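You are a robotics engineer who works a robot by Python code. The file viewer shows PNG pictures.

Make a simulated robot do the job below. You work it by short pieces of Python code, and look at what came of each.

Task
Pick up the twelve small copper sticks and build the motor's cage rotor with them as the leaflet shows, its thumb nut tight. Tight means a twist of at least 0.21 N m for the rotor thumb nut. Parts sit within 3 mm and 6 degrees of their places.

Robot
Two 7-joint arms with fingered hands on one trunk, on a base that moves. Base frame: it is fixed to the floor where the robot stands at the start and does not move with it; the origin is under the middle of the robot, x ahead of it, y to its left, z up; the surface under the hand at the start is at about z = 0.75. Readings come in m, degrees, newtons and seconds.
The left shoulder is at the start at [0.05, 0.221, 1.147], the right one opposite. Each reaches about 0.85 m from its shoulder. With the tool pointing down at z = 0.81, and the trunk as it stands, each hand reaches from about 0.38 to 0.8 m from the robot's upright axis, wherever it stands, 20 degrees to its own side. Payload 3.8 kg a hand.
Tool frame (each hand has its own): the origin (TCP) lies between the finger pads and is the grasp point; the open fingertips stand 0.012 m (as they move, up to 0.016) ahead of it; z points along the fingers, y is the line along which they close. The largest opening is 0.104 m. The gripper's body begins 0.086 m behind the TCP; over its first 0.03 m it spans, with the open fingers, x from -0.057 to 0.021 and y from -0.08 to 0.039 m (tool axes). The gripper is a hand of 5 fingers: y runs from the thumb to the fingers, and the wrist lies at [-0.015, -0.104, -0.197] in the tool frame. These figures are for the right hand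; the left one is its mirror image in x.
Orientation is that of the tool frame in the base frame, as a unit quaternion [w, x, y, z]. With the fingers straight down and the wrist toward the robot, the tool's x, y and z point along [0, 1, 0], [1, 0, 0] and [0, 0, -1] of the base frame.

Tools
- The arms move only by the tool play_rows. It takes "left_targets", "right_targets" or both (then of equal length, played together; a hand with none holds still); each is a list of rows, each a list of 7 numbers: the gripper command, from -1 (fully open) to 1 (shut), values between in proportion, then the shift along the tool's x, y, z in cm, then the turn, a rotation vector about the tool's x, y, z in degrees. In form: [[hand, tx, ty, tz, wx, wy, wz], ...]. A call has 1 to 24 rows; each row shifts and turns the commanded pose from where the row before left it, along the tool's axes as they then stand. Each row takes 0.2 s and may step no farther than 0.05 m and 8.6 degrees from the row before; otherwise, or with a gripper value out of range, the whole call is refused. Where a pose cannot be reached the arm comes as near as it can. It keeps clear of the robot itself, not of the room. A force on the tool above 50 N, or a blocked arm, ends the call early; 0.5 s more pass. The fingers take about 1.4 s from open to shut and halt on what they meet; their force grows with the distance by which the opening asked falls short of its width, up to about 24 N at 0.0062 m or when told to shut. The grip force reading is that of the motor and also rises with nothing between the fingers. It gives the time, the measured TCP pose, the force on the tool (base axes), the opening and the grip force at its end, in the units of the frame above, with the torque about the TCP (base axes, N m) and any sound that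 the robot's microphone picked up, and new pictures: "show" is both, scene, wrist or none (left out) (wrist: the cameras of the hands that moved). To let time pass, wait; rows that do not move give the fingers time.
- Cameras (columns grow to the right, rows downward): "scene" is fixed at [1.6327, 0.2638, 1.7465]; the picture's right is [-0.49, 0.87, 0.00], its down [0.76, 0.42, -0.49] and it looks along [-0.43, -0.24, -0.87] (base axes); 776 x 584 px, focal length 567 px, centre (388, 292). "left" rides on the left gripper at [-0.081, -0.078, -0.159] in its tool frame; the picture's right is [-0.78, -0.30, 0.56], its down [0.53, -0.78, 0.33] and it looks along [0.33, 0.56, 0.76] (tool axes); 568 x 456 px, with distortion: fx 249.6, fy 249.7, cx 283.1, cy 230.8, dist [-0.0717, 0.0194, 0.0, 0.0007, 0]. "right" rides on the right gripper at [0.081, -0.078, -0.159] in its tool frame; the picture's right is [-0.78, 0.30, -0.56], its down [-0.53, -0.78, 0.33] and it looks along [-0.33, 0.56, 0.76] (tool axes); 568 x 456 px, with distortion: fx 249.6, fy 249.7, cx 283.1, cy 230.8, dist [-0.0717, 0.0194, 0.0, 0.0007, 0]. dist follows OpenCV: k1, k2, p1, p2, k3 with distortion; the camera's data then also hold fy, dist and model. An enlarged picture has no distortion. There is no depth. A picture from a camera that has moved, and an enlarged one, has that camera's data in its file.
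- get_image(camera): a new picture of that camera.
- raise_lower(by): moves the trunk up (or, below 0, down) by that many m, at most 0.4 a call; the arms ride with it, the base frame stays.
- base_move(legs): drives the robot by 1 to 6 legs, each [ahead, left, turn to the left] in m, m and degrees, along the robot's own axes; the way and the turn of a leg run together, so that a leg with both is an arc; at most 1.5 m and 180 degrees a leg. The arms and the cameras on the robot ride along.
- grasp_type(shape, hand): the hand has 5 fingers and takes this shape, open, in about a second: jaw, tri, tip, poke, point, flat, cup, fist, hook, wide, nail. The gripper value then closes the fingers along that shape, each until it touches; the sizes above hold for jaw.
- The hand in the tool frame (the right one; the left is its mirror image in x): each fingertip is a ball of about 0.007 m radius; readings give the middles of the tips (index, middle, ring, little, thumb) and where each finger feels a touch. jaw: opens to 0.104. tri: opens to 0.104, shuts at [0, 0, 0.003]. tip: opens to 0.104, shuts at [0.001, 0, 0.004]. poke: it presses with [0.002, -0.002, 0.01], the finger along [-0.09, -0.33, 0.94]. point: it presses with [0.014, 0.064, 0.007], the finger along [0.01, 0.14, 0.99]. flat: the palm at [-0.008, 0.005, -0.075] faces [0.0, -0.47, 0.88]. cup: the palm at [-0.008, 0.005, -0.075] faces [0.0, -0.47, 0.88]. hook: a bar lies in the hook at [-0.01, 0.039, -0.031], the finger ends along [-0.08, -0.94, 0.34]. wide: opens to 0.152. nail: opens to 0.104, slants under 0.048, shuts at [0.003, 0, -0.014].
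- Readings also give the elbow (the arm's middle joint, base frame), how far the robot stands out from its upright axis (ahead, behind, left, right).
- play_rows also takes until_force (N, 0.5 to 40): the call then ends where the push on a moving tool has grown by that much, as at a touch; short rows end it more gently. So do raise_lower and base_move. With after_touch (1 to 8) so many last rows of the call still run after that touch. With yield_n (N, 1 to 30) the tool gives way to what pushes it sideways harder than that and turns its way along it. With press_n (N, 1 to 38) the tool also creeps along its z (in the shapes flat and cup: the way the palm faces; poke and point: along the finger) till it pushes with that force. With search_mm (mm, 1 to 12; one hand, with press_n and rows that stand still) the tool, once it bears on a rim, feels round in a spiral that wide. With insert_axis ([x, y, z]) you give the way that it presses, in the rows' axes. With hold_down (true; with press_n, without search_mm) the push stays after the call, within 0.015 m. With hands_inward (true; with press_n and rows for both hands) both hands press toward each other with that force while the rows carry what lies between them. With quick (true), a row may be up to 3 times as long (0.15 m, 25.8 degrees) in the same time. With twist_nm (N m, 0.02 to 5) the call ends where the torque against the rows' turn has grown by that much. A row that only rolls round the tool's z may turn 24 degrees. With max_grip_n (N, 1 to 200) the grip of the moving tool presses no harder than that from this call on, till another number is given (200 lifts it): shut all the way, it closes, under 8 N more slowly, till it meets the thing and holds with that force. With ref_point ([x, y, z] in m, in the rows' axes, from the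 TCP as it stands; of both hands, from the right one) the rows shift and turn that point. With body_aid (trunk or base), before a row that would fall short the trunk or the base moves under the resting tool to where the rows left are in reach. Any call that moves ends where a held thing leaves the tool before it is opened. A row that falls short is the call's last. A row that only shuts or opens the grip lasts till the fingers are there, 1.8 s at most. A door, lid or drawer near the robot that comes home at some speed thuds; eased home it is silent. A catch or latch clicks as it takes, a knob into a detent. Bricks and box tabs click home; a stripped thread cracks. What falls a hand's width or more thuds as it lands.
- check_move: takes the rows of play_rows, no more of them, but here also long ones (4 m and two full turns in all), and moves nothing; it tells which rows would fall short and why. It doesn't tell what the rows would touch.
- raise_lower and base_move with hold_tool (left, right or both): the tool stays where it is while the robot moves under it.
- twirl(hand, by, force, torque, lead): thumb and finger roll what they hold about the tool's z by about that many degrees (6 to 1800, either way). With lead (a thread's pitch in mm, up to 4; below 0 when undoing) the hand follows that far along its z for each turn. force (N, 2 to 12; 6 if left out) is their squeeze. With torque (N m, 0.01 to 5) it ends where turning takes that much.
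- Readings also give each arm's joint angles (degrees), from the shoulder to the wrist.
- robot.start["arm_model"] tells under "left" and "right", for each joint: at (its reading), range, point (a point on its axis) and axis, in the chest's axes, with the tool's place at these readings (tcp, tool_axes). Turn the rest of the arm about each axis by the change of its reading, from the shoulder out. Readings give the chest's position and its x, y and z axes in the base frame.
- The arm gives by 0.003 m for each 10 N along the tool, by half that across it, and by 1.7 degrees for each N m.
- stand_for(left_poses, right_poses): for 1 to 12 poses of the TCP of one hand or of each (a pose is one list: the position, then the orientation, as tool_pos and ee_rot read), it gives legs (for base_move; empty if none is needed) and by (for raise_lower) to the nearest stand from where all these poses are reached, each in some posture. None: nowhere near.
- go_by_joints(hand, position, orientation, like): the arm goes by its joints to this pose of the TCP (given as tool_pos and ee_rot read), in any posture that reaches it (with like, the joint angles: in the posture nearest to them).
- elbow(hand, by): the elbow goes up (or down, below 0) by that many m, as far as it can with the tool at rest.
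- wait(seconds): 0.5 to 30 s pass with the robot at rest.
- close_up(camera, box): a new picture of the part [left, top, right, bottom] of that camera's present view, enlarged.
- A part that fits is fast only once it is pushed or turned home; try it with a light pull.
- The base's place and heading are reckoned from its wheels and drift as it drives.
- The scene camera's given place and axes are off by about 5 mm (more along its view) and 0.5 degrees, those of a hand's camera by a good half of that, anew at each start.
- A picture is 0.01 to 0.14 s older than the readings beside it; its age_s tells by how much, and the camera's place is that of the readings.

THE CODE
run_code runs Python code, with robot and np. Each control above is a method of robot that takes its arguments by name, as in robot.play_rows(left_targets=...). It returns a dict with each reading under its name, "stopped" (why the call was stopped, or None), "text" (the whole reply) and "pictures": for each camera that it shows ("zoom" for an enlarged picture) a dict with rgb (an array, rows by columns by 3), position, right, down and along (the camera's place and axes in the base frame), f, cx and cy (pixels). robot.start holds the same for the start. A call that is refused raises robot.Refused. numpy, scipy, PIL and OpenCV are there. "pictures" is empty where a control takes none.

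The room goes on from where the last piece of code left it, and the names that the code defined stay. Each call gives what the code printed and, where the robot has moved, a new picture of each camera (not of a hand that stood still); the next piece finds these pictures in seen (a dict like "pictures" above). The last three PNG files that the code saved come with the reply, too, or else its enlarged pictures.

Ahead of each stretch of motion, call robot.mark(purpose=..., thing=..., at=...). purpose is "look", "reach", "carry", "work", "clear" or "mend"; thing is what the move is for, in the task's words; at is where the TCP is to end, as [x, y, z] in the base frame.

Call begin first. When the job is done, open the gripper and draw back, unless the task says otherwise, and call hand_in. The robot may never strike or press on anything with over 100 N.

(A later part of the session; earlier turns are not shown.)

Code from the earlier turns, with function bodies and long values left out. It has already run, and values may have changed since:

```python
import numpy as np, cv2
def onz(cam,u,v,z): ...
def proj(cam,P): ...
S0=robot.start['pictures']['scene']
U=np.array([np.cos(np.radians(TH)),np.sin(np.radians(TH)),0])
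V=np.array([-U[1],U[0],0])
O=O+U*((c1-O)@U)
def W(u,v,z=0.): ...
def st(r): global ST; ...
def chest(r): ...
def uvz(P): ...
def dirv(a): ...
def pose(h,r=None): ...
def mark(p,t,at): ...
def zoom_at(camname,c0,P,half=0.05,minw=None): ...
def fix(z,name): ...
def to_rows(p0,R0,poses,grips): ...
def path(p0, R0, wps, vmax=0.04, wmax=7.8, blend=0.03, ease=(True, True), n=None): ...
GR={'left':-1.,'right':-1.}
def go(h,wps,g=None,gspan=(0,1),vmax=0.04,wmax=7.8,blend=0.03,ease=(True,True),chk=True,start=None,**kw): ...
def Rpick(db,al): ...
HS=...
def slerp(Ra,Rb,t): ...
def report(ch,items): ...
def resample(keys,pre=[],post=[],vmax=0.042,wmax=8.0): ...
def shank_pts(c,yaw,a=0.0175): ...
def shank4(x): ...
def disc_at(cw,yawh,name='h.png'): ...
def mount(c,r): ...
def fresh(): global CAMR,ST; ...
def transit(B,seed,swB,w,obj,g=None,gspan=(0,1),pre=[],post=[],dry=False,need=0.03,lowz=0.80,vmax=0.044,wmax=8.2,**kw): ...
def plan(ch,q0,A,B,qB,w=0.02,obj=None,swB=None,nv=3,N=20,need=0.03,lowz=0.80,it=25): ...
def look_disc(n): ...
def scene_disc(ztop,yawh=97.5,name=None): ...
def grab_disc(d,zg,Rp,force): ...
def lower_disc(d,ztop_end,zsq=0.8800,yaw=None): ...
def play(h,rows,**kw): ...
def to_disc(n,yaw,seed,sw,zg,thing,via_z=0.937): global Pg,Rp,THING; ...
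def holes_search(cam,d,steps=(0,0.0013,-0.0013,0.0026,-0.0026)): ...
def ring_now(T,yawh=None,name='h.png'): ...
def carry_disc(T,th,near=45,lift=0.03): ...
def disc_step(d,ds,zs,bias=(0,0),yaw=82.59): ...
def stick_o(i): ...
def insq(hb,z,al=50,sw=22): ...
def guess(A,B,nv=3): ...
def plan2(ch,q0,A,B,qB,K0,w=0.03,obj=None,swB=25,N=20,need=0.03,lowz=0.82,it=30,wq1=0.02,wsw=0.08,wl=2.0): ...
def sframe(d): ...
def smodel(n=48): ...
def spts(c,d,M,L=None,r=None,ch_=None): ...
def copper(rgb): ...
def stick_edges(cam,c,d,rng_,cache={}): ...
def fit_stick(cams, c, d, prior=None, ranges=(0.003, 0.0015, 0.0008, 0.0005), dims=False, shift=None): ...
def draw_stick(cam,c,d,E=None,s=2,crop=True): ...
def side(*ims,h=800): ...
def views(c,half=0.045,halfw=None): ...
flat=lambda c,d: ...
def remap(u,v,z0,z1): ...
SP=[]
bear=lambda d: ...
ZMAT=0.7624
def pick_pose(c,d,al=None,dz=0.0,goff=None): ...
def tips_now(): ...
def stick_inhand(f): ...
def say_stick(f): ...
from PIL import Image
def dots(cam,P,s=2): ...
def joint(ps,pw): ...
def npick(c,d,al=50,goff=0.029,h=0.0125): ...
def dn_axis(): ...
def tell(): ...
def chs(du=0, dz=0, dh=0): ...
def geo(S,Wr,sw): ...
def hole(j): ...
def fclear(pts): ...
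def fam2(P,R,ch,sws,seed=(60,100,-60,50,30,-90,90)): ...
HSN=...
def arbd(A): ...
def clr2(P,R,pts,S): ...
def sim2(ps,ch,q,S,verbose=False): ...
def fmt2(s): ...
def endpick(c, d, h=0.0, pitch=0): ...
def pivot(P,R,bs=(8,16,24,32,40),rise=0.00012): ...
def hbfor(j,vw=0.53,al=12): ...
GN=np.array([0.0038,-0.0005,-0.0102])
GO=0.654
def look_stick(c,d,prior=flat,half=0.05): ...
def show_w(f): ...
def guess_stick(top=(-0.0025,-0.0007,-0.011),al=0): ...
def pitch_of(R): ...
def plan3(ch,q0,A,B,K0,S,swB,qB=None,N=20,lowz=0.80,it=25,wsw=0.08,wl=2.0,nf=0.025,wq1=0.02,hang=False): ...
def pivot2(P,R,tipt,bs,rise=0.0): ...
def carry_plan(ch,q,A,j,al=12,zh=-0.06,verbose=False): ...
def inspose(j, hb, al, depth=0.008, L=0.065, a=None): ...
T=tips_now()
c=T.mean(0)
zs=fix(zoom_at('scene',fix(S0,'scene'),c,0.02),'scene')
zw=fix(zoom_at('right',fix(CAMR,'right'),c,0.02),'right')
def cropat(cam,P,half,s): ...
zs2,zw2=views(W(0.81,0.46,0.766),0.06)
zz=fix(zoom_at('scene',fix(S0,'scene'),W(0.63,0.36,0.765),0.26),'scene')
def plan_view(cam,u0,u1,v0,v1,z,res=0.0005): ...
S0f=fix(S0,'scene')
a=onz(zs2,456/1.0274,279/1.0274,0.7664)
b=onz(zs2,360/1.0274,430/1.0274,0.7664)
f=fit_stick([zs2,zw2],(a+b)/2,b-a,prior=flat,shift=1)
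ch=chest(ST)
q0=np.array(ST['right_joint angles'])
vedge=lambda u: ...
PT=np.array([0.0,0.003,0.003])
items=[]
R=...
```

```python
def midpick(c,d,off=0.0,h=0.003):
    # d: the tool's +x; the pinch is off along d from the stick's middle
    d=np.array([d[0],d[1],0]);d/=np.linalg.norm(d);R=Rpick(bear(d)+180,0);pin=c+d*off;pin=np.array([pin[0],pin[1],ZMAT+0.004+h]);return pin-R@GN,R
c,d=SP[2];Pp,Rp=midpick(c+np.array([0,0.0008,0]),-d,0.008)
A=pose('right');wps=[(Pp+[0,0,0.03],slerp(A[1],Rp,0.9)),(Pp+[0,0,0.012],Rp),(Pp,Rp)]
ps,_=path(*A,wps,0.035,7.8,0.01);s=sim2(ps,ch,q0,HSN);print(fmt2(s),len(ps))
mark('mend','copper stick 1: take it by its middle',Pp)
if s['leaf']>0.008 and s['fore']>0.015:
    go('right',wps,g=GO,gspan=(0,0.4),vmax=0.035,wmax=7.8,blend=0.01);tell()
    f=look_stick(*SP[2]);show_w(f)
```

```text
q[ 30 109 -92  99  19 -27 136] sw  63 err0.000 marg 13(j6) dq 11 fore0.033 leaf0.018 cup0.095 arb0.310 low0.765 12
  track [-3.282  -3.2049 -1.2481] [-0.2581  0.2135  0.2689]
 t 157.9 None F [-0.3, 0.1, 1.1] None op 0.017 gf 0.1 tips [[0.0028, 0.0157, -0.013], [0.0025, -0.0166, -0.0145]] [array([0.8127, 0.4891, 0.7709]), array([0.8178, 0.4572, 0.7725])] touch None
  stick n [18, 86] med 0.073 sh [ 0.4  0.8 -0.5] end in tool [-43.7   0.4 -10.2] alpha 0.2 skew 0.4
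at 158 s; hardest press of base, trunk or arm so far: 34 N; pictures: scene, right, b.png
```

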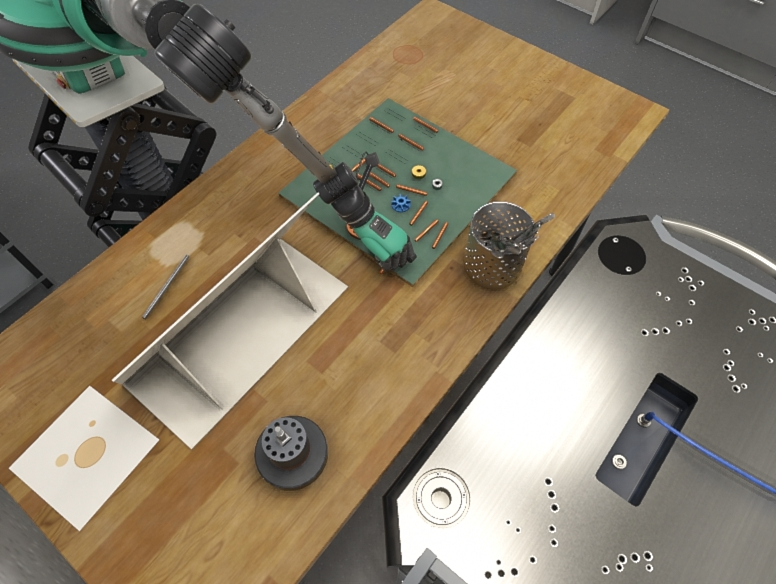

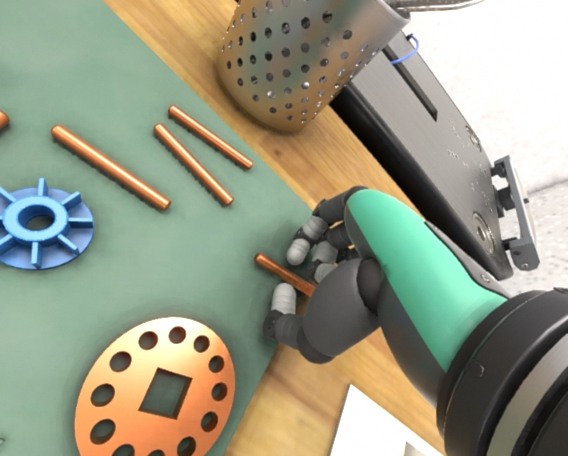

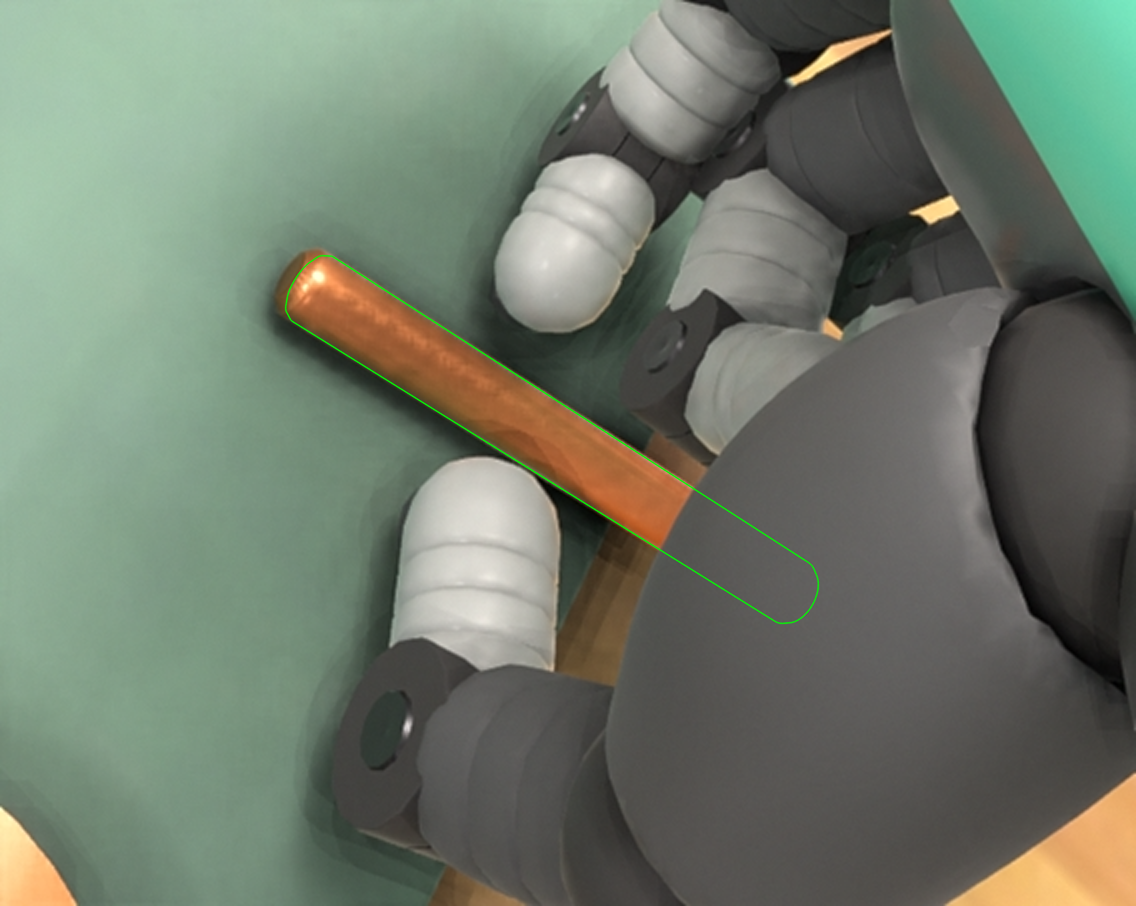

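```python
play('right',[[GO,-0.3,0.07,0,0,0,0]]+[[GO,0,0,0,0,0,0]]*3+[[1,0,0,0,0,0,0]]*5,press_n=3,max_grip_n=5);tell()
p,R=pose('right');mark('carry','copper stick 1 to a cradle at the mat edge',p+[0,0,0.02]-U*0.02)
ps=[(p+[0,0,z]+U*u,R) for z,u in((0.005,0),(0.012,-0.002),(0.018,-0.008),(0.021,-0.016),(0.022,-0.02))]
play('right',to_rows(p,R,ps,[1]*5));tell()
c,d=guess_stick(top=(-0.0395,-0.0007,-0.011));f=look_stick(c,d,prior=None)
for i in range(3):
    st(robot.wait(seconds=1.0));fresh();tell()
f=look_stick(f['c'],f['d'],prior=None);show_w(f)
```

```text
track [0. 0. 0.] [0. 0. 0.]
 t 160.6 None F [0.1, 0.7, 1.4] [0.24, 0.5, 1.77] op 0.0037 gf 5.2 tips [[0.0042, 0.0076, -0.0132], [0.0017, -0.0113, -0.015]] [array([0.8152, 0.484 , 0.7688]), array([0.8205, 0.4657, 0.7706])] touch [[0.0042, 0.0056, -0.0091], None, None, None, [0.0034, -0.005, -0.0132]]
  track [ 0.7572 -2.4535 -1.2646] [-0.0257 -0.0491 -0.0615]
 t 162.1 None F [-1.1, 0.3, -0.7] None op 0.0033 gf 5.7 tips [[0.0041, 0.0071, -0.0134], [0.0017, -0.0113, -0.015]] [array([0.7961, 0.4811, 0.7897]), array([0.8012, 0.4633, 0.7914])] touch [[0.0009, 0.0019, -0.0102], None, None, None, [0.0017, -0.0053, -0.0119]]
  stick n [17, 80] med 0.053 sh [ 0.9 -0.3 -0.4] end in tool [-40.   -0.2 -12.8] alpha 1.6 skew -1.7
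 t 163.1 None F [0.3, 0.5, -0.9] [-0.02, 0.25, -0.73] op 0.0033 gf 5.8 tips [[0.0041, 0.0071, -0.0134], [0.0017, -0.0113, -0.015]] [array([0.7973, 0.483 , 0.7885]), array([0.8025, 0.4652, 0.7902])] touch [[0.0019, 0.0016, -0.0098], None, None, None, [0.0023, -0.0051, -0.0117]]
 t 164.1 None F [1.0, 0.2, 0.3] [0.04, 0.01, -0.28] op 0.0028 gf 5.0 tips [[0.0041, 0.0071, -0.0134], [0.0027, -0.0108, -0.0164]] [array([0.7973, 0.483 , 0.7885]), array([0.8014, 0.4655, 0.7916])] touch [[0.0023, 0.0026, -0.0101], None, None, None, [0.0019, -0.0053, -0.0118]]
 t 165.1 None F [-0.4, 0.6, 0.4] [-0.02, -0.06, -0.27] op 0.0028 gf 4.6 tips [[0.0041, 0.0071, -0.0134], [0.0027, -0.0108, -0.0164]] [array([0.7973, 0.483 , 0.7885]), array([0.8014, 0.4655, 0.7916])] touch [[0.0015, 0.0017, -0.0102], None, None, None, [0.0016, -0.0052, -0.0117]]
  stick n [17, 80] med 0.057 sh [ 0.3 -0.  -0.2] end in tool [-39.7   0.  -14.7] alpha 2.9 skew -2.8
at 165 s; hardest press of base, trunk or arm so far: 34 N; pictures: scene, right, b.png
```

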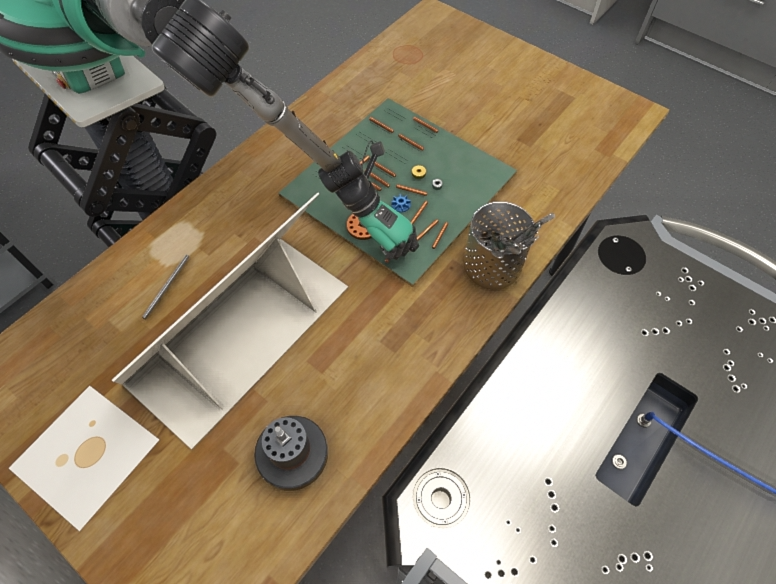

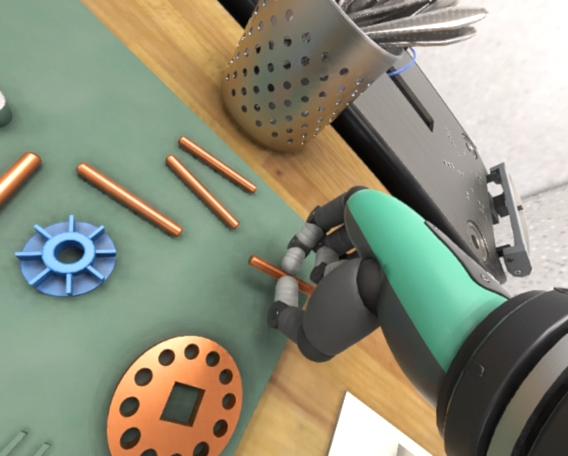

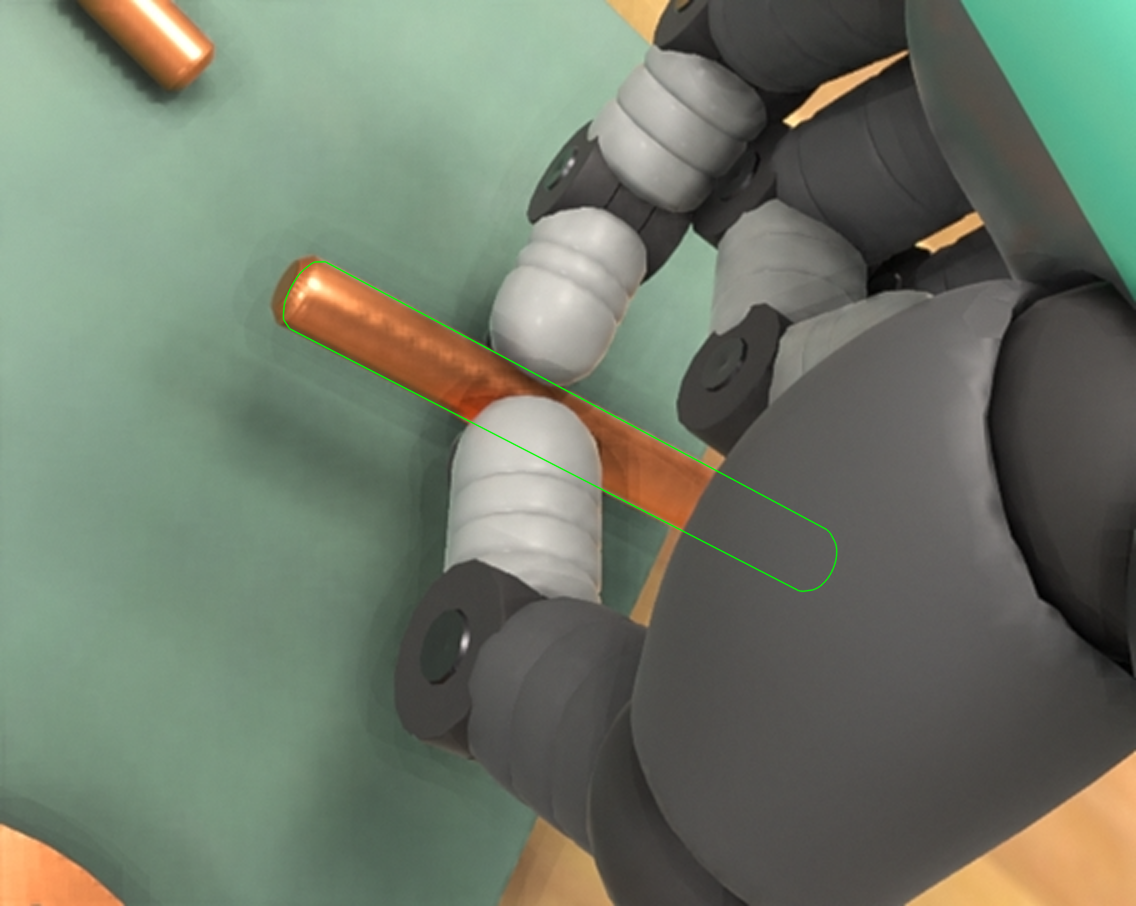

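```python
for i in range(4):
    st(robot.wait(seconds=4.0));fresh();print(ST['clock'],ST['stopped'],ST['right_opening'],ST['right_gripper_force'],ST.get('right_touch'))
    if not ST.get('right_touch'): break
    f=look_stick(f['c'],f['d'],prior=None);print('   at pinch',(f['top']+f['dt']*(0.003-f['top'][0]))*1000)
show_w(f)
```

```text
169.1 None 0.0028 5.3 [[0.0022, 0.0022, -0.0096], None, None, None, [0.0021, -0.0045, -0.012]]
  stick n [17, 80] med 0.061 sh [ 0.3 -0.  -0.1] end in tool [-39.7   0.1 -14.6] alpha 2.9 skew -2.8
   at pinch [  2.8939  -2.0003 -12.424 ]
173.1 None 0.0027 4.9 [[0.002, 0.0019, -0.0104], None, None, None, [0.0025, -0.0044, -0.0122]]
  stick n [17, 81] med 0.051 sh [ 1.1 -0.6 -0.4] end in tool [-38.2  -1.5 -14.1] alpha 3.1 skew -0.6
   at pinch [  2.9391  -1.9234 -11.9173]
177.1 None 0.0027 5.2 [[0.0012, 0.0022, -0.0098], None, None, None, [0.0015, -0.0052, -0.0123]]
  stick n [18, 79] med 0.054 sh [ 0.4  0.  -0.3] end in tool [-39.3  -1.9 -15. ] alpha 3.7 skew -0.3
   at pinch [  2.9116  -2.0803 -12.278 ]
181.1 None 0.0027 4.7 [[0.0013, 0.002, -0.0102], None, None, None, [0.0022, -0.0059, -0.0122]]
  stick n [17, 79] med 0.058 sh [ 0.4 -0.  -0.2] end in tool [-39.3  -1.8 -14.9] alpha 3.5 skew -0.4
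   at pinch [  2.9201  -2.0821 -12.2895]
at 181 s; hardest press of base, trunk or arm so far: 34 N; pictures: scene, b.png
```

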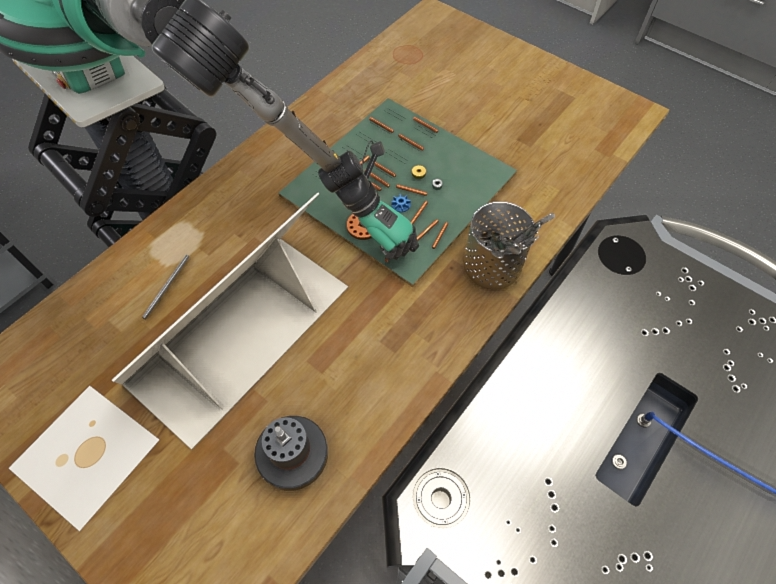

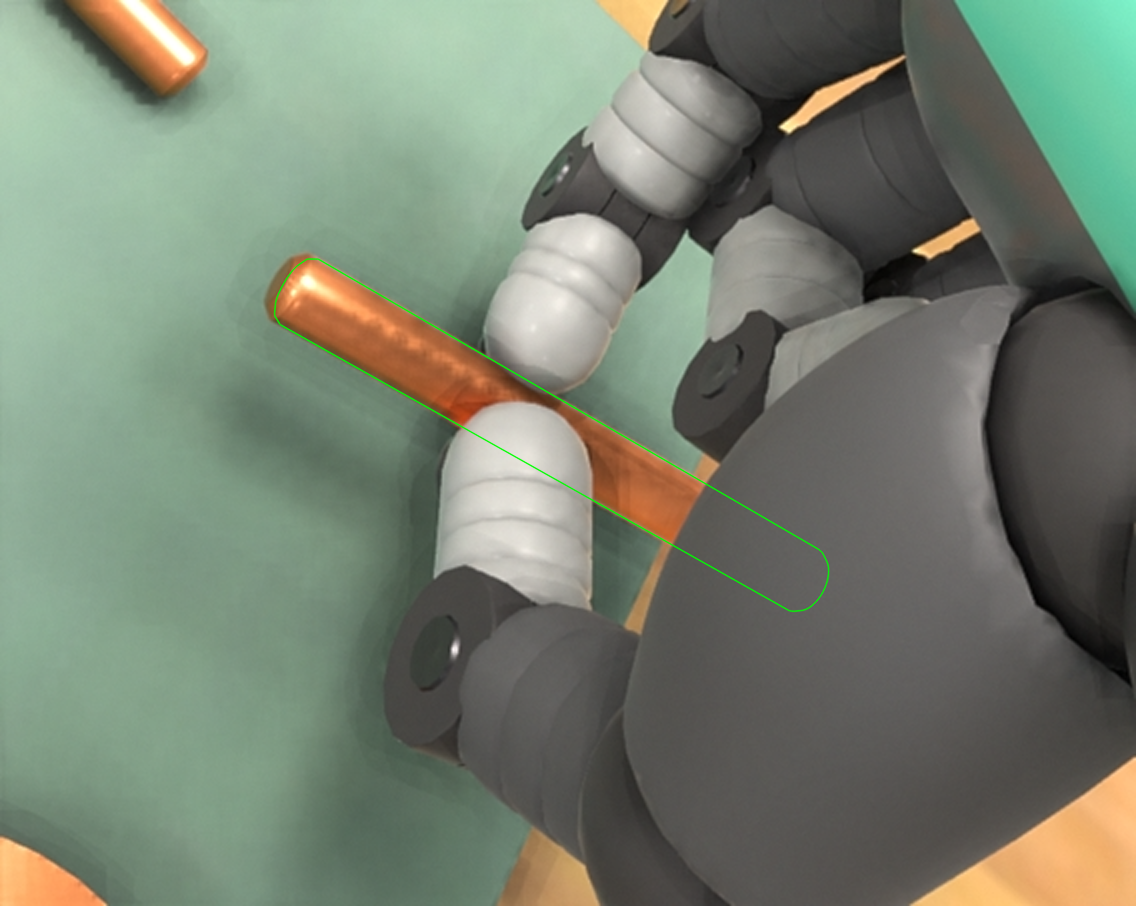

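```python
ch=chest(ST);q0=np.array(ST['right_joint angles']);A=pose('right')
SM_=np.vstack([HSN,[[t,-0.002,-0.012,0.004] for t in (-0.035,-0.015,0.03)]])
def laypose(u,xend=0.0339,over=0.022,h=0.003,db=88):
    R=Rpick(db,0);e=W(u,vedge(u),ZMAT+0.004+h)-dirv(db)*over;return e-R@np.array([xend,-0.002,-0.0115]),R
B=laypose(0.603);B1=(B[0]+[0,0,0.02],B[1])
K0=[((1-t)*A[0]+t*B1[0]+[0,0,0.03],slerp(A[1],B1[1],t)) for t in (0.3,0.7)]
k,cost=plan3(ch,q0,A,B1,K0,SM_,22,lowz=0.80,N=14,wsw=0.05)
wps=resample(k,post=[B]);ps,_=path(*A,wps,0.036,7.0,0.012);s=sim2(ps,ch,q0,SM_,True);print(fmt2(s),len(ps))
print([ (round(pitch_of(R_)),round(np.degrees(R_[2,1]))) for P_,R_ in ps])
print(robot.check_move(right_targets=to_rows(*A,ps,[1]*len(ps)))['text'][:400])
```

```text
[0.793 0.466 0.779] [ 29 111 -86 102  25 -28 127] sw  59 fore 0.058 leaf 0.041 cup 0.094 arb 0.342 low 0.785
   [0.776 0.445 0.786] [ 28 112 -84 106  23 -28 124] sw  57 fore 0.073 leaf 0.054 cup 0.106 arb 0.365 low 0.791
   [0.756 0.421 0.793] [ 28 114 -82 110  22 -28 120] sw  55 fore 0.092 leaf 0.072 cup 0.126 arb 0.394 low 0.799
   [0.737 0.397 0.799] [ 27 114 -79 114  21 -28 116] sw  54 fore 0.110 leaf 0.090 cup 0.151 arb 0.423 low 0.805
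   [0.718 0.373 0.805] [ 26 115 -76 117  21 -28 112] sw  52 fore 0.127 leaf 0.108 cup 0.174 arb 0.451 low 0.810
   [0.701 0.349 0.808] [ 25 115 -74 119  20 -27 108] sw  50 fore 0.142 leaf 0.126 cup 0.193 arb 0.480 low 0.814
   [0.684 0.325 0.81 ] [ 24 114 -71 121  19 -27 104] sw  48 fore 0.155 leaf 0.142 cup 0.214 arb 0.499 low 0.815
   [0.667 0.301 0.809] [ 23 113 -68 123  18 -26 100] sw  46 fore 0.165 leaf 0.157 cup 0.238 arb 0.514 low 0.815
   [0.652 0.276 0.806] [ 22 111 -66 124  17 -25  96] sw  44 fore 0.172 leaf 0.171 cup 0.263 arb 0.527 low 0.812
   [0.637 0.251 0.8  ] [ 20 108 -64 124  15 -25  92] sw  41 fore 0.176 leaf 0.184 cup 0.290 arb 0.539 low 0.806
   [0.623 0.226 0.792] [ 19 104 -62 124  14 -24  87] sw  38 fore 0.174 leaf 0.196 cup 0.317 arb 0.550 low 0.798
   [0.609 0.201 0.783] [ 17 100 -59 123  13 -23  81] sw  34 fore 0.164 leaf 0.208 cup 0.345 arb 0.562 low 0.789
   [0.602 0.188 0.77 ] [ 16  96 -59 122  13 -22  77] sw  31 fore 0.152 leaf 0.211 cup 0.350 arb 0.565 low 0.776
   [0.601 0.187 0.758] [ 16  94 -59 120  11 -22  77] sw  31 fore 0.144 leaf 0.208 cup 0.348 arb 0.562 low 0.764
q[ 16  94 -59 120  11 -22  77] sw  31 err0.000 marg 20(j4) dq  6 fore0.058 leaf0.041 cup0.094 arb0.342 low0.764 14
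[(0, -1), (1, -1), (1, -2), (1, -2), (2, -3), (2, -3), (1, -3), (1, -3), (1, -3), (1, -2), (0, -1), (0, -1), (0, 0), (0, 0)]
every row is in reach
right fingertips at the last pose, as now bent (base frame): [[0.836, -0.312, 0.771], [0.847, -0.302, 0.815], [0.854, -0.286, 0.822], [0.857, -0.275, 0.827], [0.854, -0.315, 0.773]]
at 181 s; hardest press of base, trunk or arm so far: 34 N; pictures: scene
```

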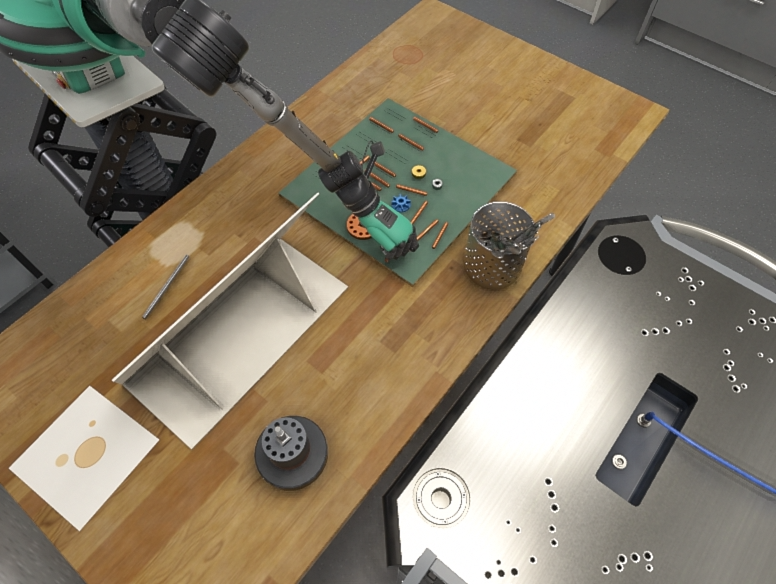

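```python
B=laypose(0.603,h=0.0045)
wps=resample(k,post=[B]);mark('carry','copper stick 1 to the mat edge',B[0])
go('right',wps,vmax=0.036,wmax=7.0,blend=0.012);tell()
c,d=guess_stick(top=(-0.039,-0.002,-0.0149),al=3.5);f=look_stick(c,d,prior=None);show_w(f);print(uvz(f['c']),bear(f['d']),ST['right_joint angles'])
```

```text
track [ 0.9432 -1.7863 -2.5439] [ 0.1199  0.054  -0.1028]
 t 184.4 None F [-0.5, 0.4, 0.3] None op 0.0025 gf 5.3 tips [[0.0041, 0.0071, -0.0134], [0.0034, -0.0119, -0.0144]] [array([0.5932, 0.1824, 0.7722]), array([0.6122, 0.1824, 0.7732])] touch [[0.0012, 0.0021, -0.0098], None, None, None, [0.0018, -0.0047, -0.0112]]
  stick n [61, 73] med 0.070 sh [-0.2  0.5 -0.1] end in tool [-37.6  -0.7 -13.1] alpha 0.9 skew -2.1
[0.6022 0.1882 0.7713] -90.04020101340399 [18.0, 94.6, -60.8, 120.3, 11.1, -23.1, 77.3]
at 184 s; hardest press of base, trunk or arm so far: 34 N; pictures: scene, right, b.png
```

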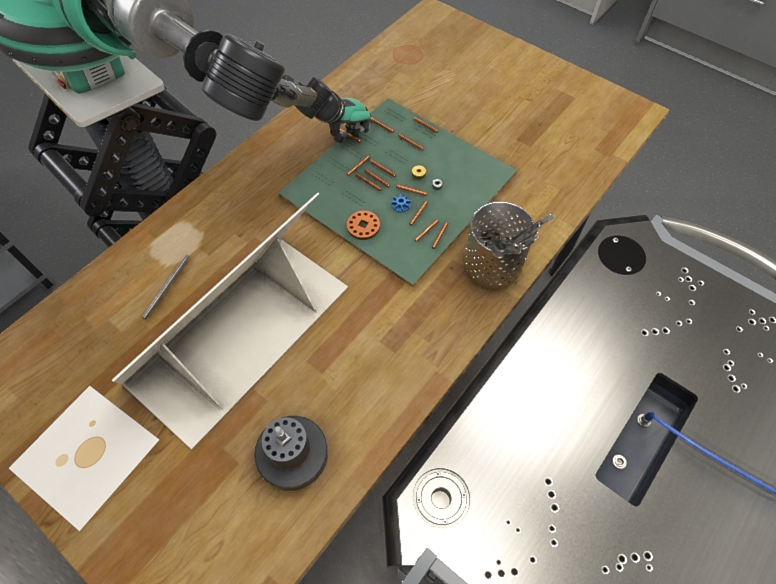

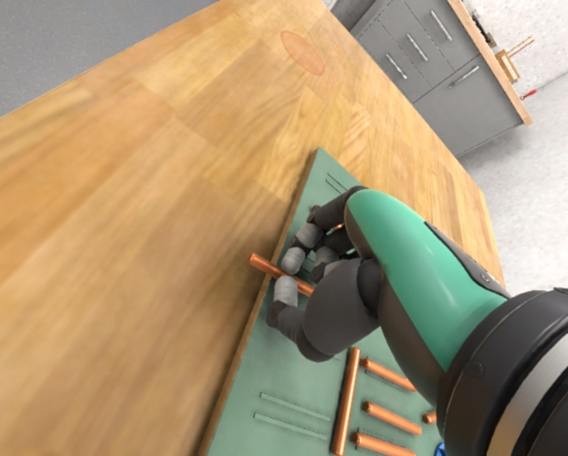

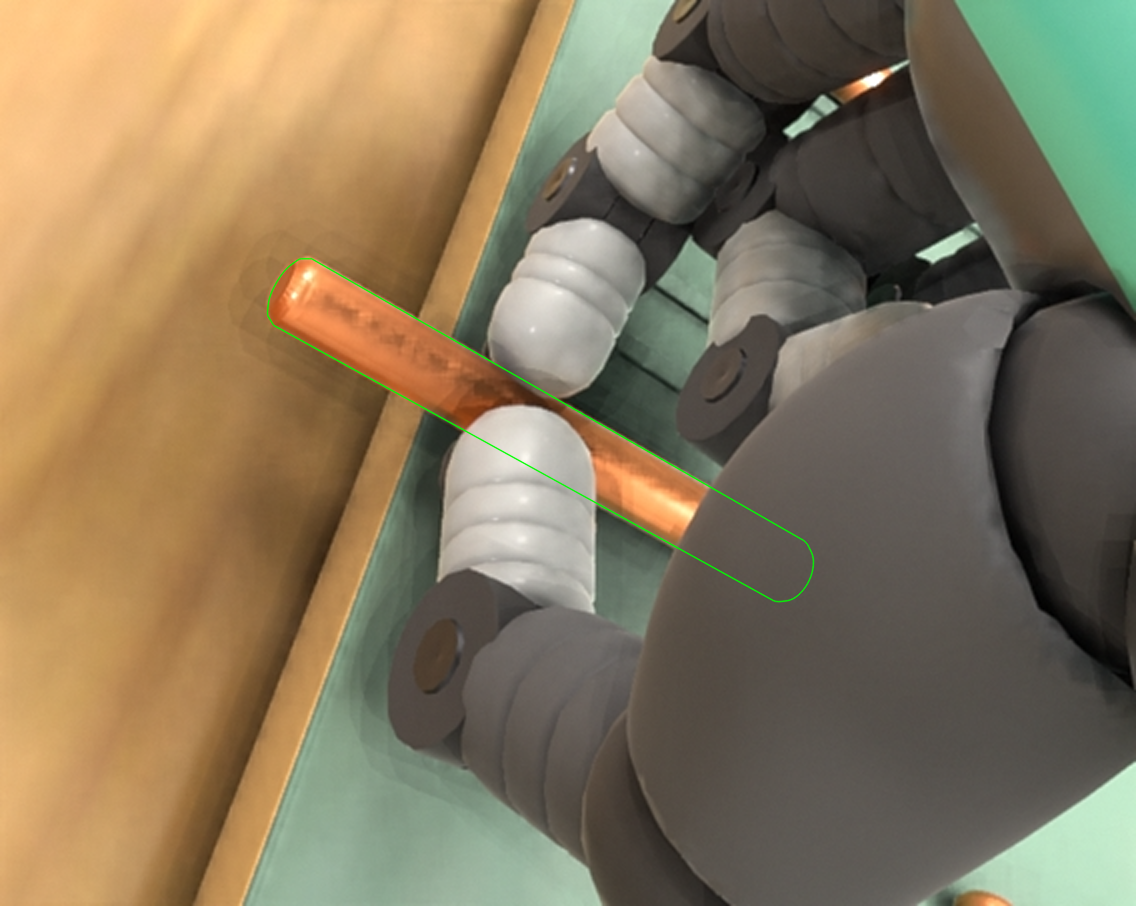

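```python
cl=f['c'].copy()
play('right',[[1,0,0,0.17,0,0,0]]*4+[[GO,0,0,0,0,0,0],[GO,0,0,-0.8,0,0,0],[GO,0,0,-1.5,0,0,0],[GO,0,0,-0.8,0,0,0]],until_force=2,after_touch=4);tell()
c0=np.array([cl[0],cl[1],0.7664]);f=look_stick(c0,dirv(89));SP[2]=[f['c'],f['d']];print(uvz(f['c']),bear(f['d']));show_w(f)
```

```text
track [ 0.52   -1.1215  1.3835] [ 0.232   0.0924 -0.1669]
 t 186.9 None F [-0.4, 0.1, 1.2] None op 0.0187 gf 0.1 tips [[0.0032, 0.0175, -0.0137], [0.0034, -0.0168, -0.0149]] [array([0.5824, 0.1843, 0.8007]), array([0.6167, 0.1828, 0.8018])] touch None
   ['a touch in row 5; it went on from row 6']
  stick n [75, 88] med 0.058 sh [ 0.  -0.5  0.2] end in tool [-38.3  -0.9  20.3] alpha -0.3 skew -0.5
[0.6013 0.1887 0.767 ] 88.34188185026481
at 187 s; hardest press of base, trunk or arm so far: 34 N; pictures: scene, right, b.png
```

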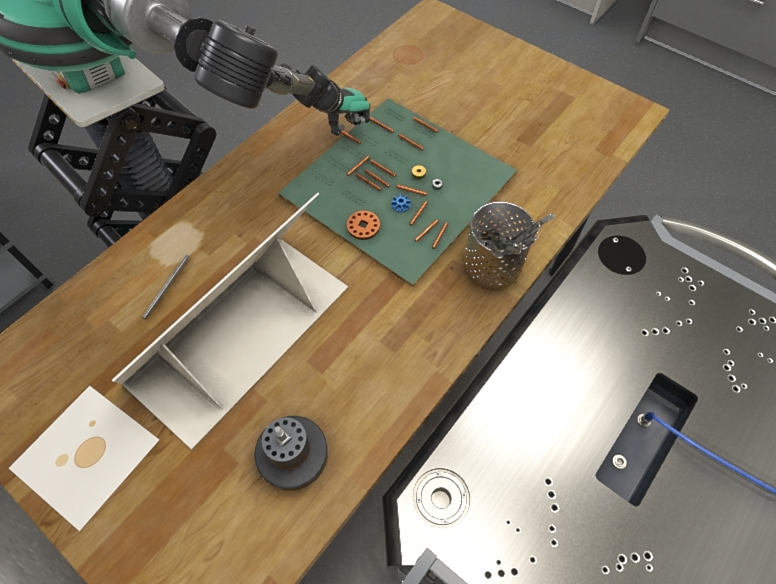

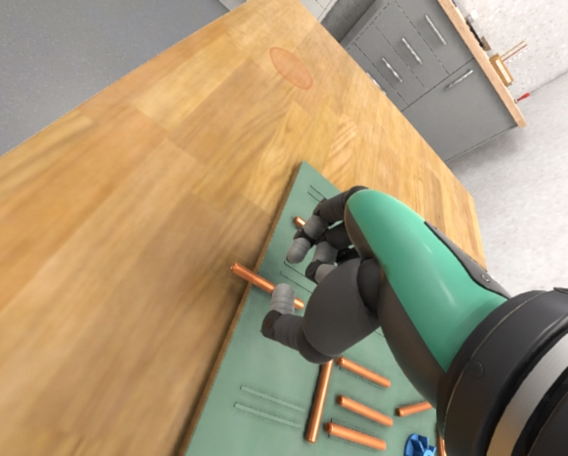

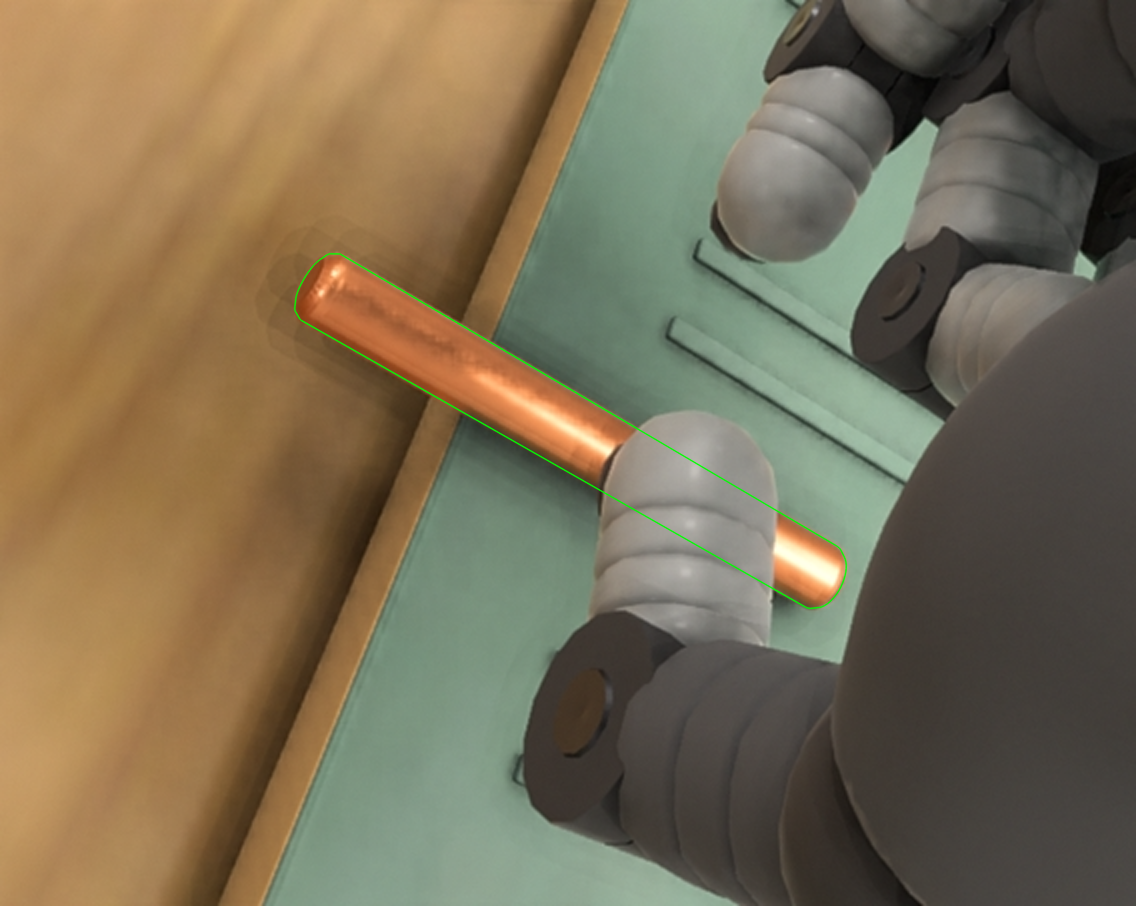

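```python
PT=np.array([0.0,0.002,0.0035])
HST=np.vstack([HS,[[0.009,0.017,0.004,0.008],[-0.009,0.017,0.004,0.008],[0,-0.017,0.003,0.009],[0.008,0.045,-0.04,0.011],[-0.009,0.045,-0.04,0.011],[0,-0.028,-0.025,0.011]]])
def tripick(c,d,al=48,inn=0.012,h=0.0025):
    d=np.array([d[0],d[1],0]);d/=np.linalg.norm(d);R=Rpick(bear(d),al);pin=c-d*(0.036-inn);pin=np.array([pin[0],pin[1],ZMAT+0.004+h]);return pin-R@PT,R
Pp,Rp=tripick(*SP[2],h=0.005)
mark('reach','copper stick 1 by its overhanging end',Pp)
st(robot.grasp_type(shape='tri',hand='right'));GR['right']=-1;fresh()
A=pose('right');wps=[(Pp+[0,0,0.018],slerp(A[1],Rp,0.85)),(Pp+[0,0,0.008],Rp),(Pp,Rp)]
ps,_=path(*A,wps,0.03,7.0,0.006);s=sim2(ps,chest(ST),np.array(ST['right_joint angles']),HST);print(fmt2(s),len(ps))
GT=0.62
go('right',wps,g=GT,gspan=(0,0.33),vmax=0.03,wmax=7.0,blend=0.006);tell();print(ST['right_fingertips'],ST['right_joint angles'])
def look_tri(c,d,prior=flat,half=0.05):
    zs,zw=views(c,half);cams=[zs,zw]
    f=fit_stick(cams,c,d,prior=prior,shift=1);cc,dd=stick_inhand(f)
    if dd[2]<0: dd=-dd
    f['top']=cc-dd*0.036;f['dt']=dd;f['cams']=cams
    e=PT-f['top'];s_=e@dd;o=e-s_*dd
    print('  stick n',f['n'],'med %.3f'%f['med'],'sh',(f['sh']*1000).round(1),'end in tool',(f['top']*1000).round(1),'pinch in %.1f off'%(s_*1000),(o*1000).round(1),'alpha %.1f skew %.1f'%(np.degrees(np.arctan2(dd[2],-dd[0])),np.degrees(np.arcsin(dd[1]))))
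    f['in']=s_;f['off']=o
    ims=[draw_stick(cm,f['c']-(f['sh'] if k==1 else 0),f['d'],s=2) for k,cm in enumerate(cams)]
    Image.fromarray(side(*ims,h=700)).save('b.png');return f
f=look_tri(*SP[2])
```

```text
q[ 17  67 -65 126 -19 -88  52] sw  -9 err0.000 marg 11(j4) dq 10 fore0.092 leaf0.225 cup0.322 arb0.580 low0.756 9
  track [0.9052 0.1424 1.9433] [ 0.0274  0.2986 -0.3157]
 t 190.2 None F [1.2, 1.0, 0.3] None op 0.018 gf 0.1 tips [[0.0092, 0.0164, 0.0043], [0.0013, -0.0181, 0.0039]] [array([0.5865, 0.1608, 0.7649]), array([0.6211, 0.1647, 0.7709])] touch None
[[0.0092, 0.0164, 0.0043], [-0.0088, 0.0173, 0.0042], [-0.0251, -0.0072, -0.0555], [-0.0354, -0.0075, -0.0621], [0.0013, -0.0181, 0.0039]] [16.9, 67.1, -64.2, 126.8, -18.7, -87.7, 52.1]
  stick n [97, 28] med 0.070 sh [-0.6 -0.1  0.1] end in tool [13.   1.9 -2.5] pinch in 13.2 off [-4.2  0.1 -3.8] alpha 47.8 skew 0.3
at 190 s; hardest press of base, trunk or arm so far: 34 N; pictures: scene, right, b.png
```

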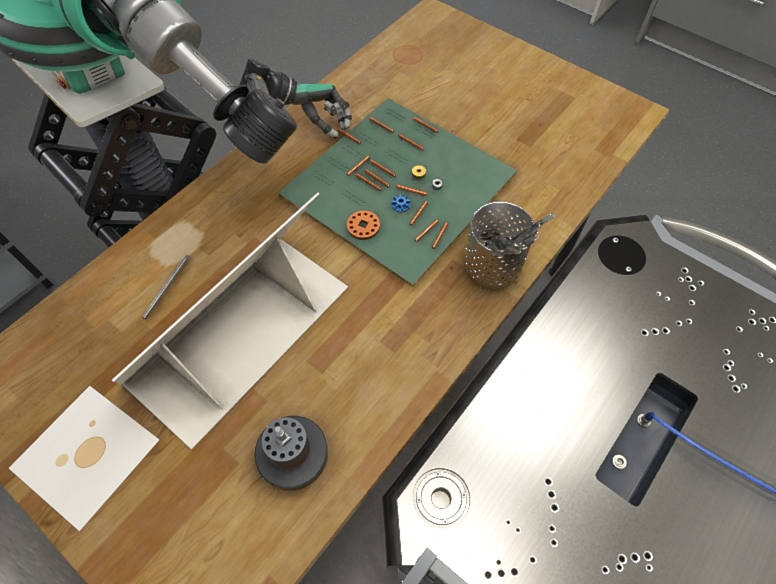

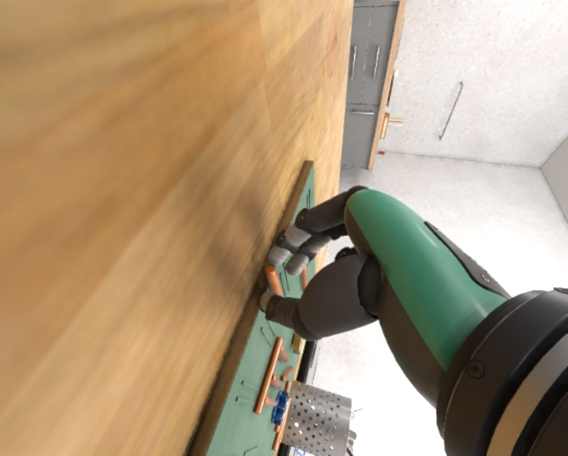

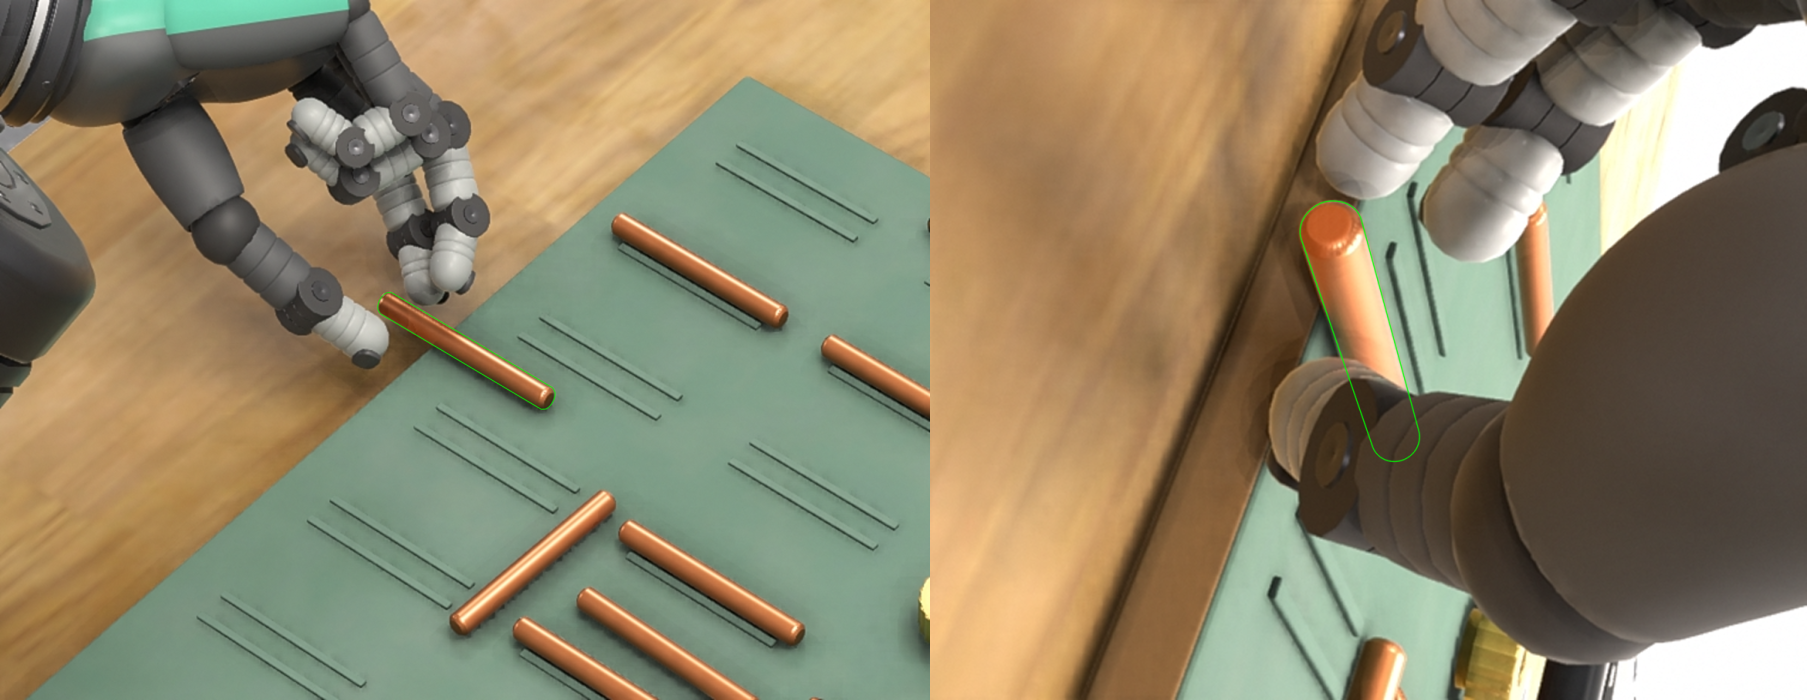

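```python
u_=np.array(dn_axis())
play('right',[[GT,*(u_*0.16),0,0,0]]*3,until_force=2,max_grip_n=12);tell()
play('right',[[0.98,0,0,0,0,0,0]]);tell();print(ST['right_fingertips'])
f=look_tri(f['c'],f['d'],prior=None,half=0.04)
```

```text
track [ 0.9264  0.6716 -0.2161] [ 0.0575  0.0896 -0.3032]
 t 191.2 None F [0.6, 0.3, 0.1] None op 0.0178 gf 0.1 tips [[0.0092, 0.0164, 0.0043], [0.0013, -0.0181, 0.0039]] [array([0.5865, 0.1614, 0.7579]), array([0.6212, 0.1653, 0.764 ])] touch None
  track [0.8033 0.6871 0.1515] [ 0.0831  0.0697 -0.3232]
 t 192.3 None F [-1.5, 0.1, 0.8] [-0.25, 0.11, 0.73] op 0.0 gf 8.4 tips [[0.01, 0.0059, 0.0042], [-0.0003, -0.0077, 0.0042]] [array([0.5969, 0.1604, 0.7577]), array([0.6107, 0.1669, 0.7654])] touch [[0.0076, 0.0037, -0.0002], [-0.0057, 0.0054, 0.009], None, None, [-0.0005, -0.0027, 0.004]]
[[0.01, 0.0059, 0.0042], [-0.0095, 0.0078, 0.0041], [-0.025, -0.007, -0.0568], [-0.0354, -0.0086, -0.0648], [-0.0003, -0.0077, 0.0042]]
  stick n [81, 21] med 0.092 sh [-1.4  0.   1. ] end in tool [ 8.5 -0.5 -6.5] pinch in 13.2 off [0.4 1.8 0.2] alpha 48.0 skew 3.0
at 192 s; hardest press of base, trunk or arm so far: 34 N; pictures: scene, right, b.png
```

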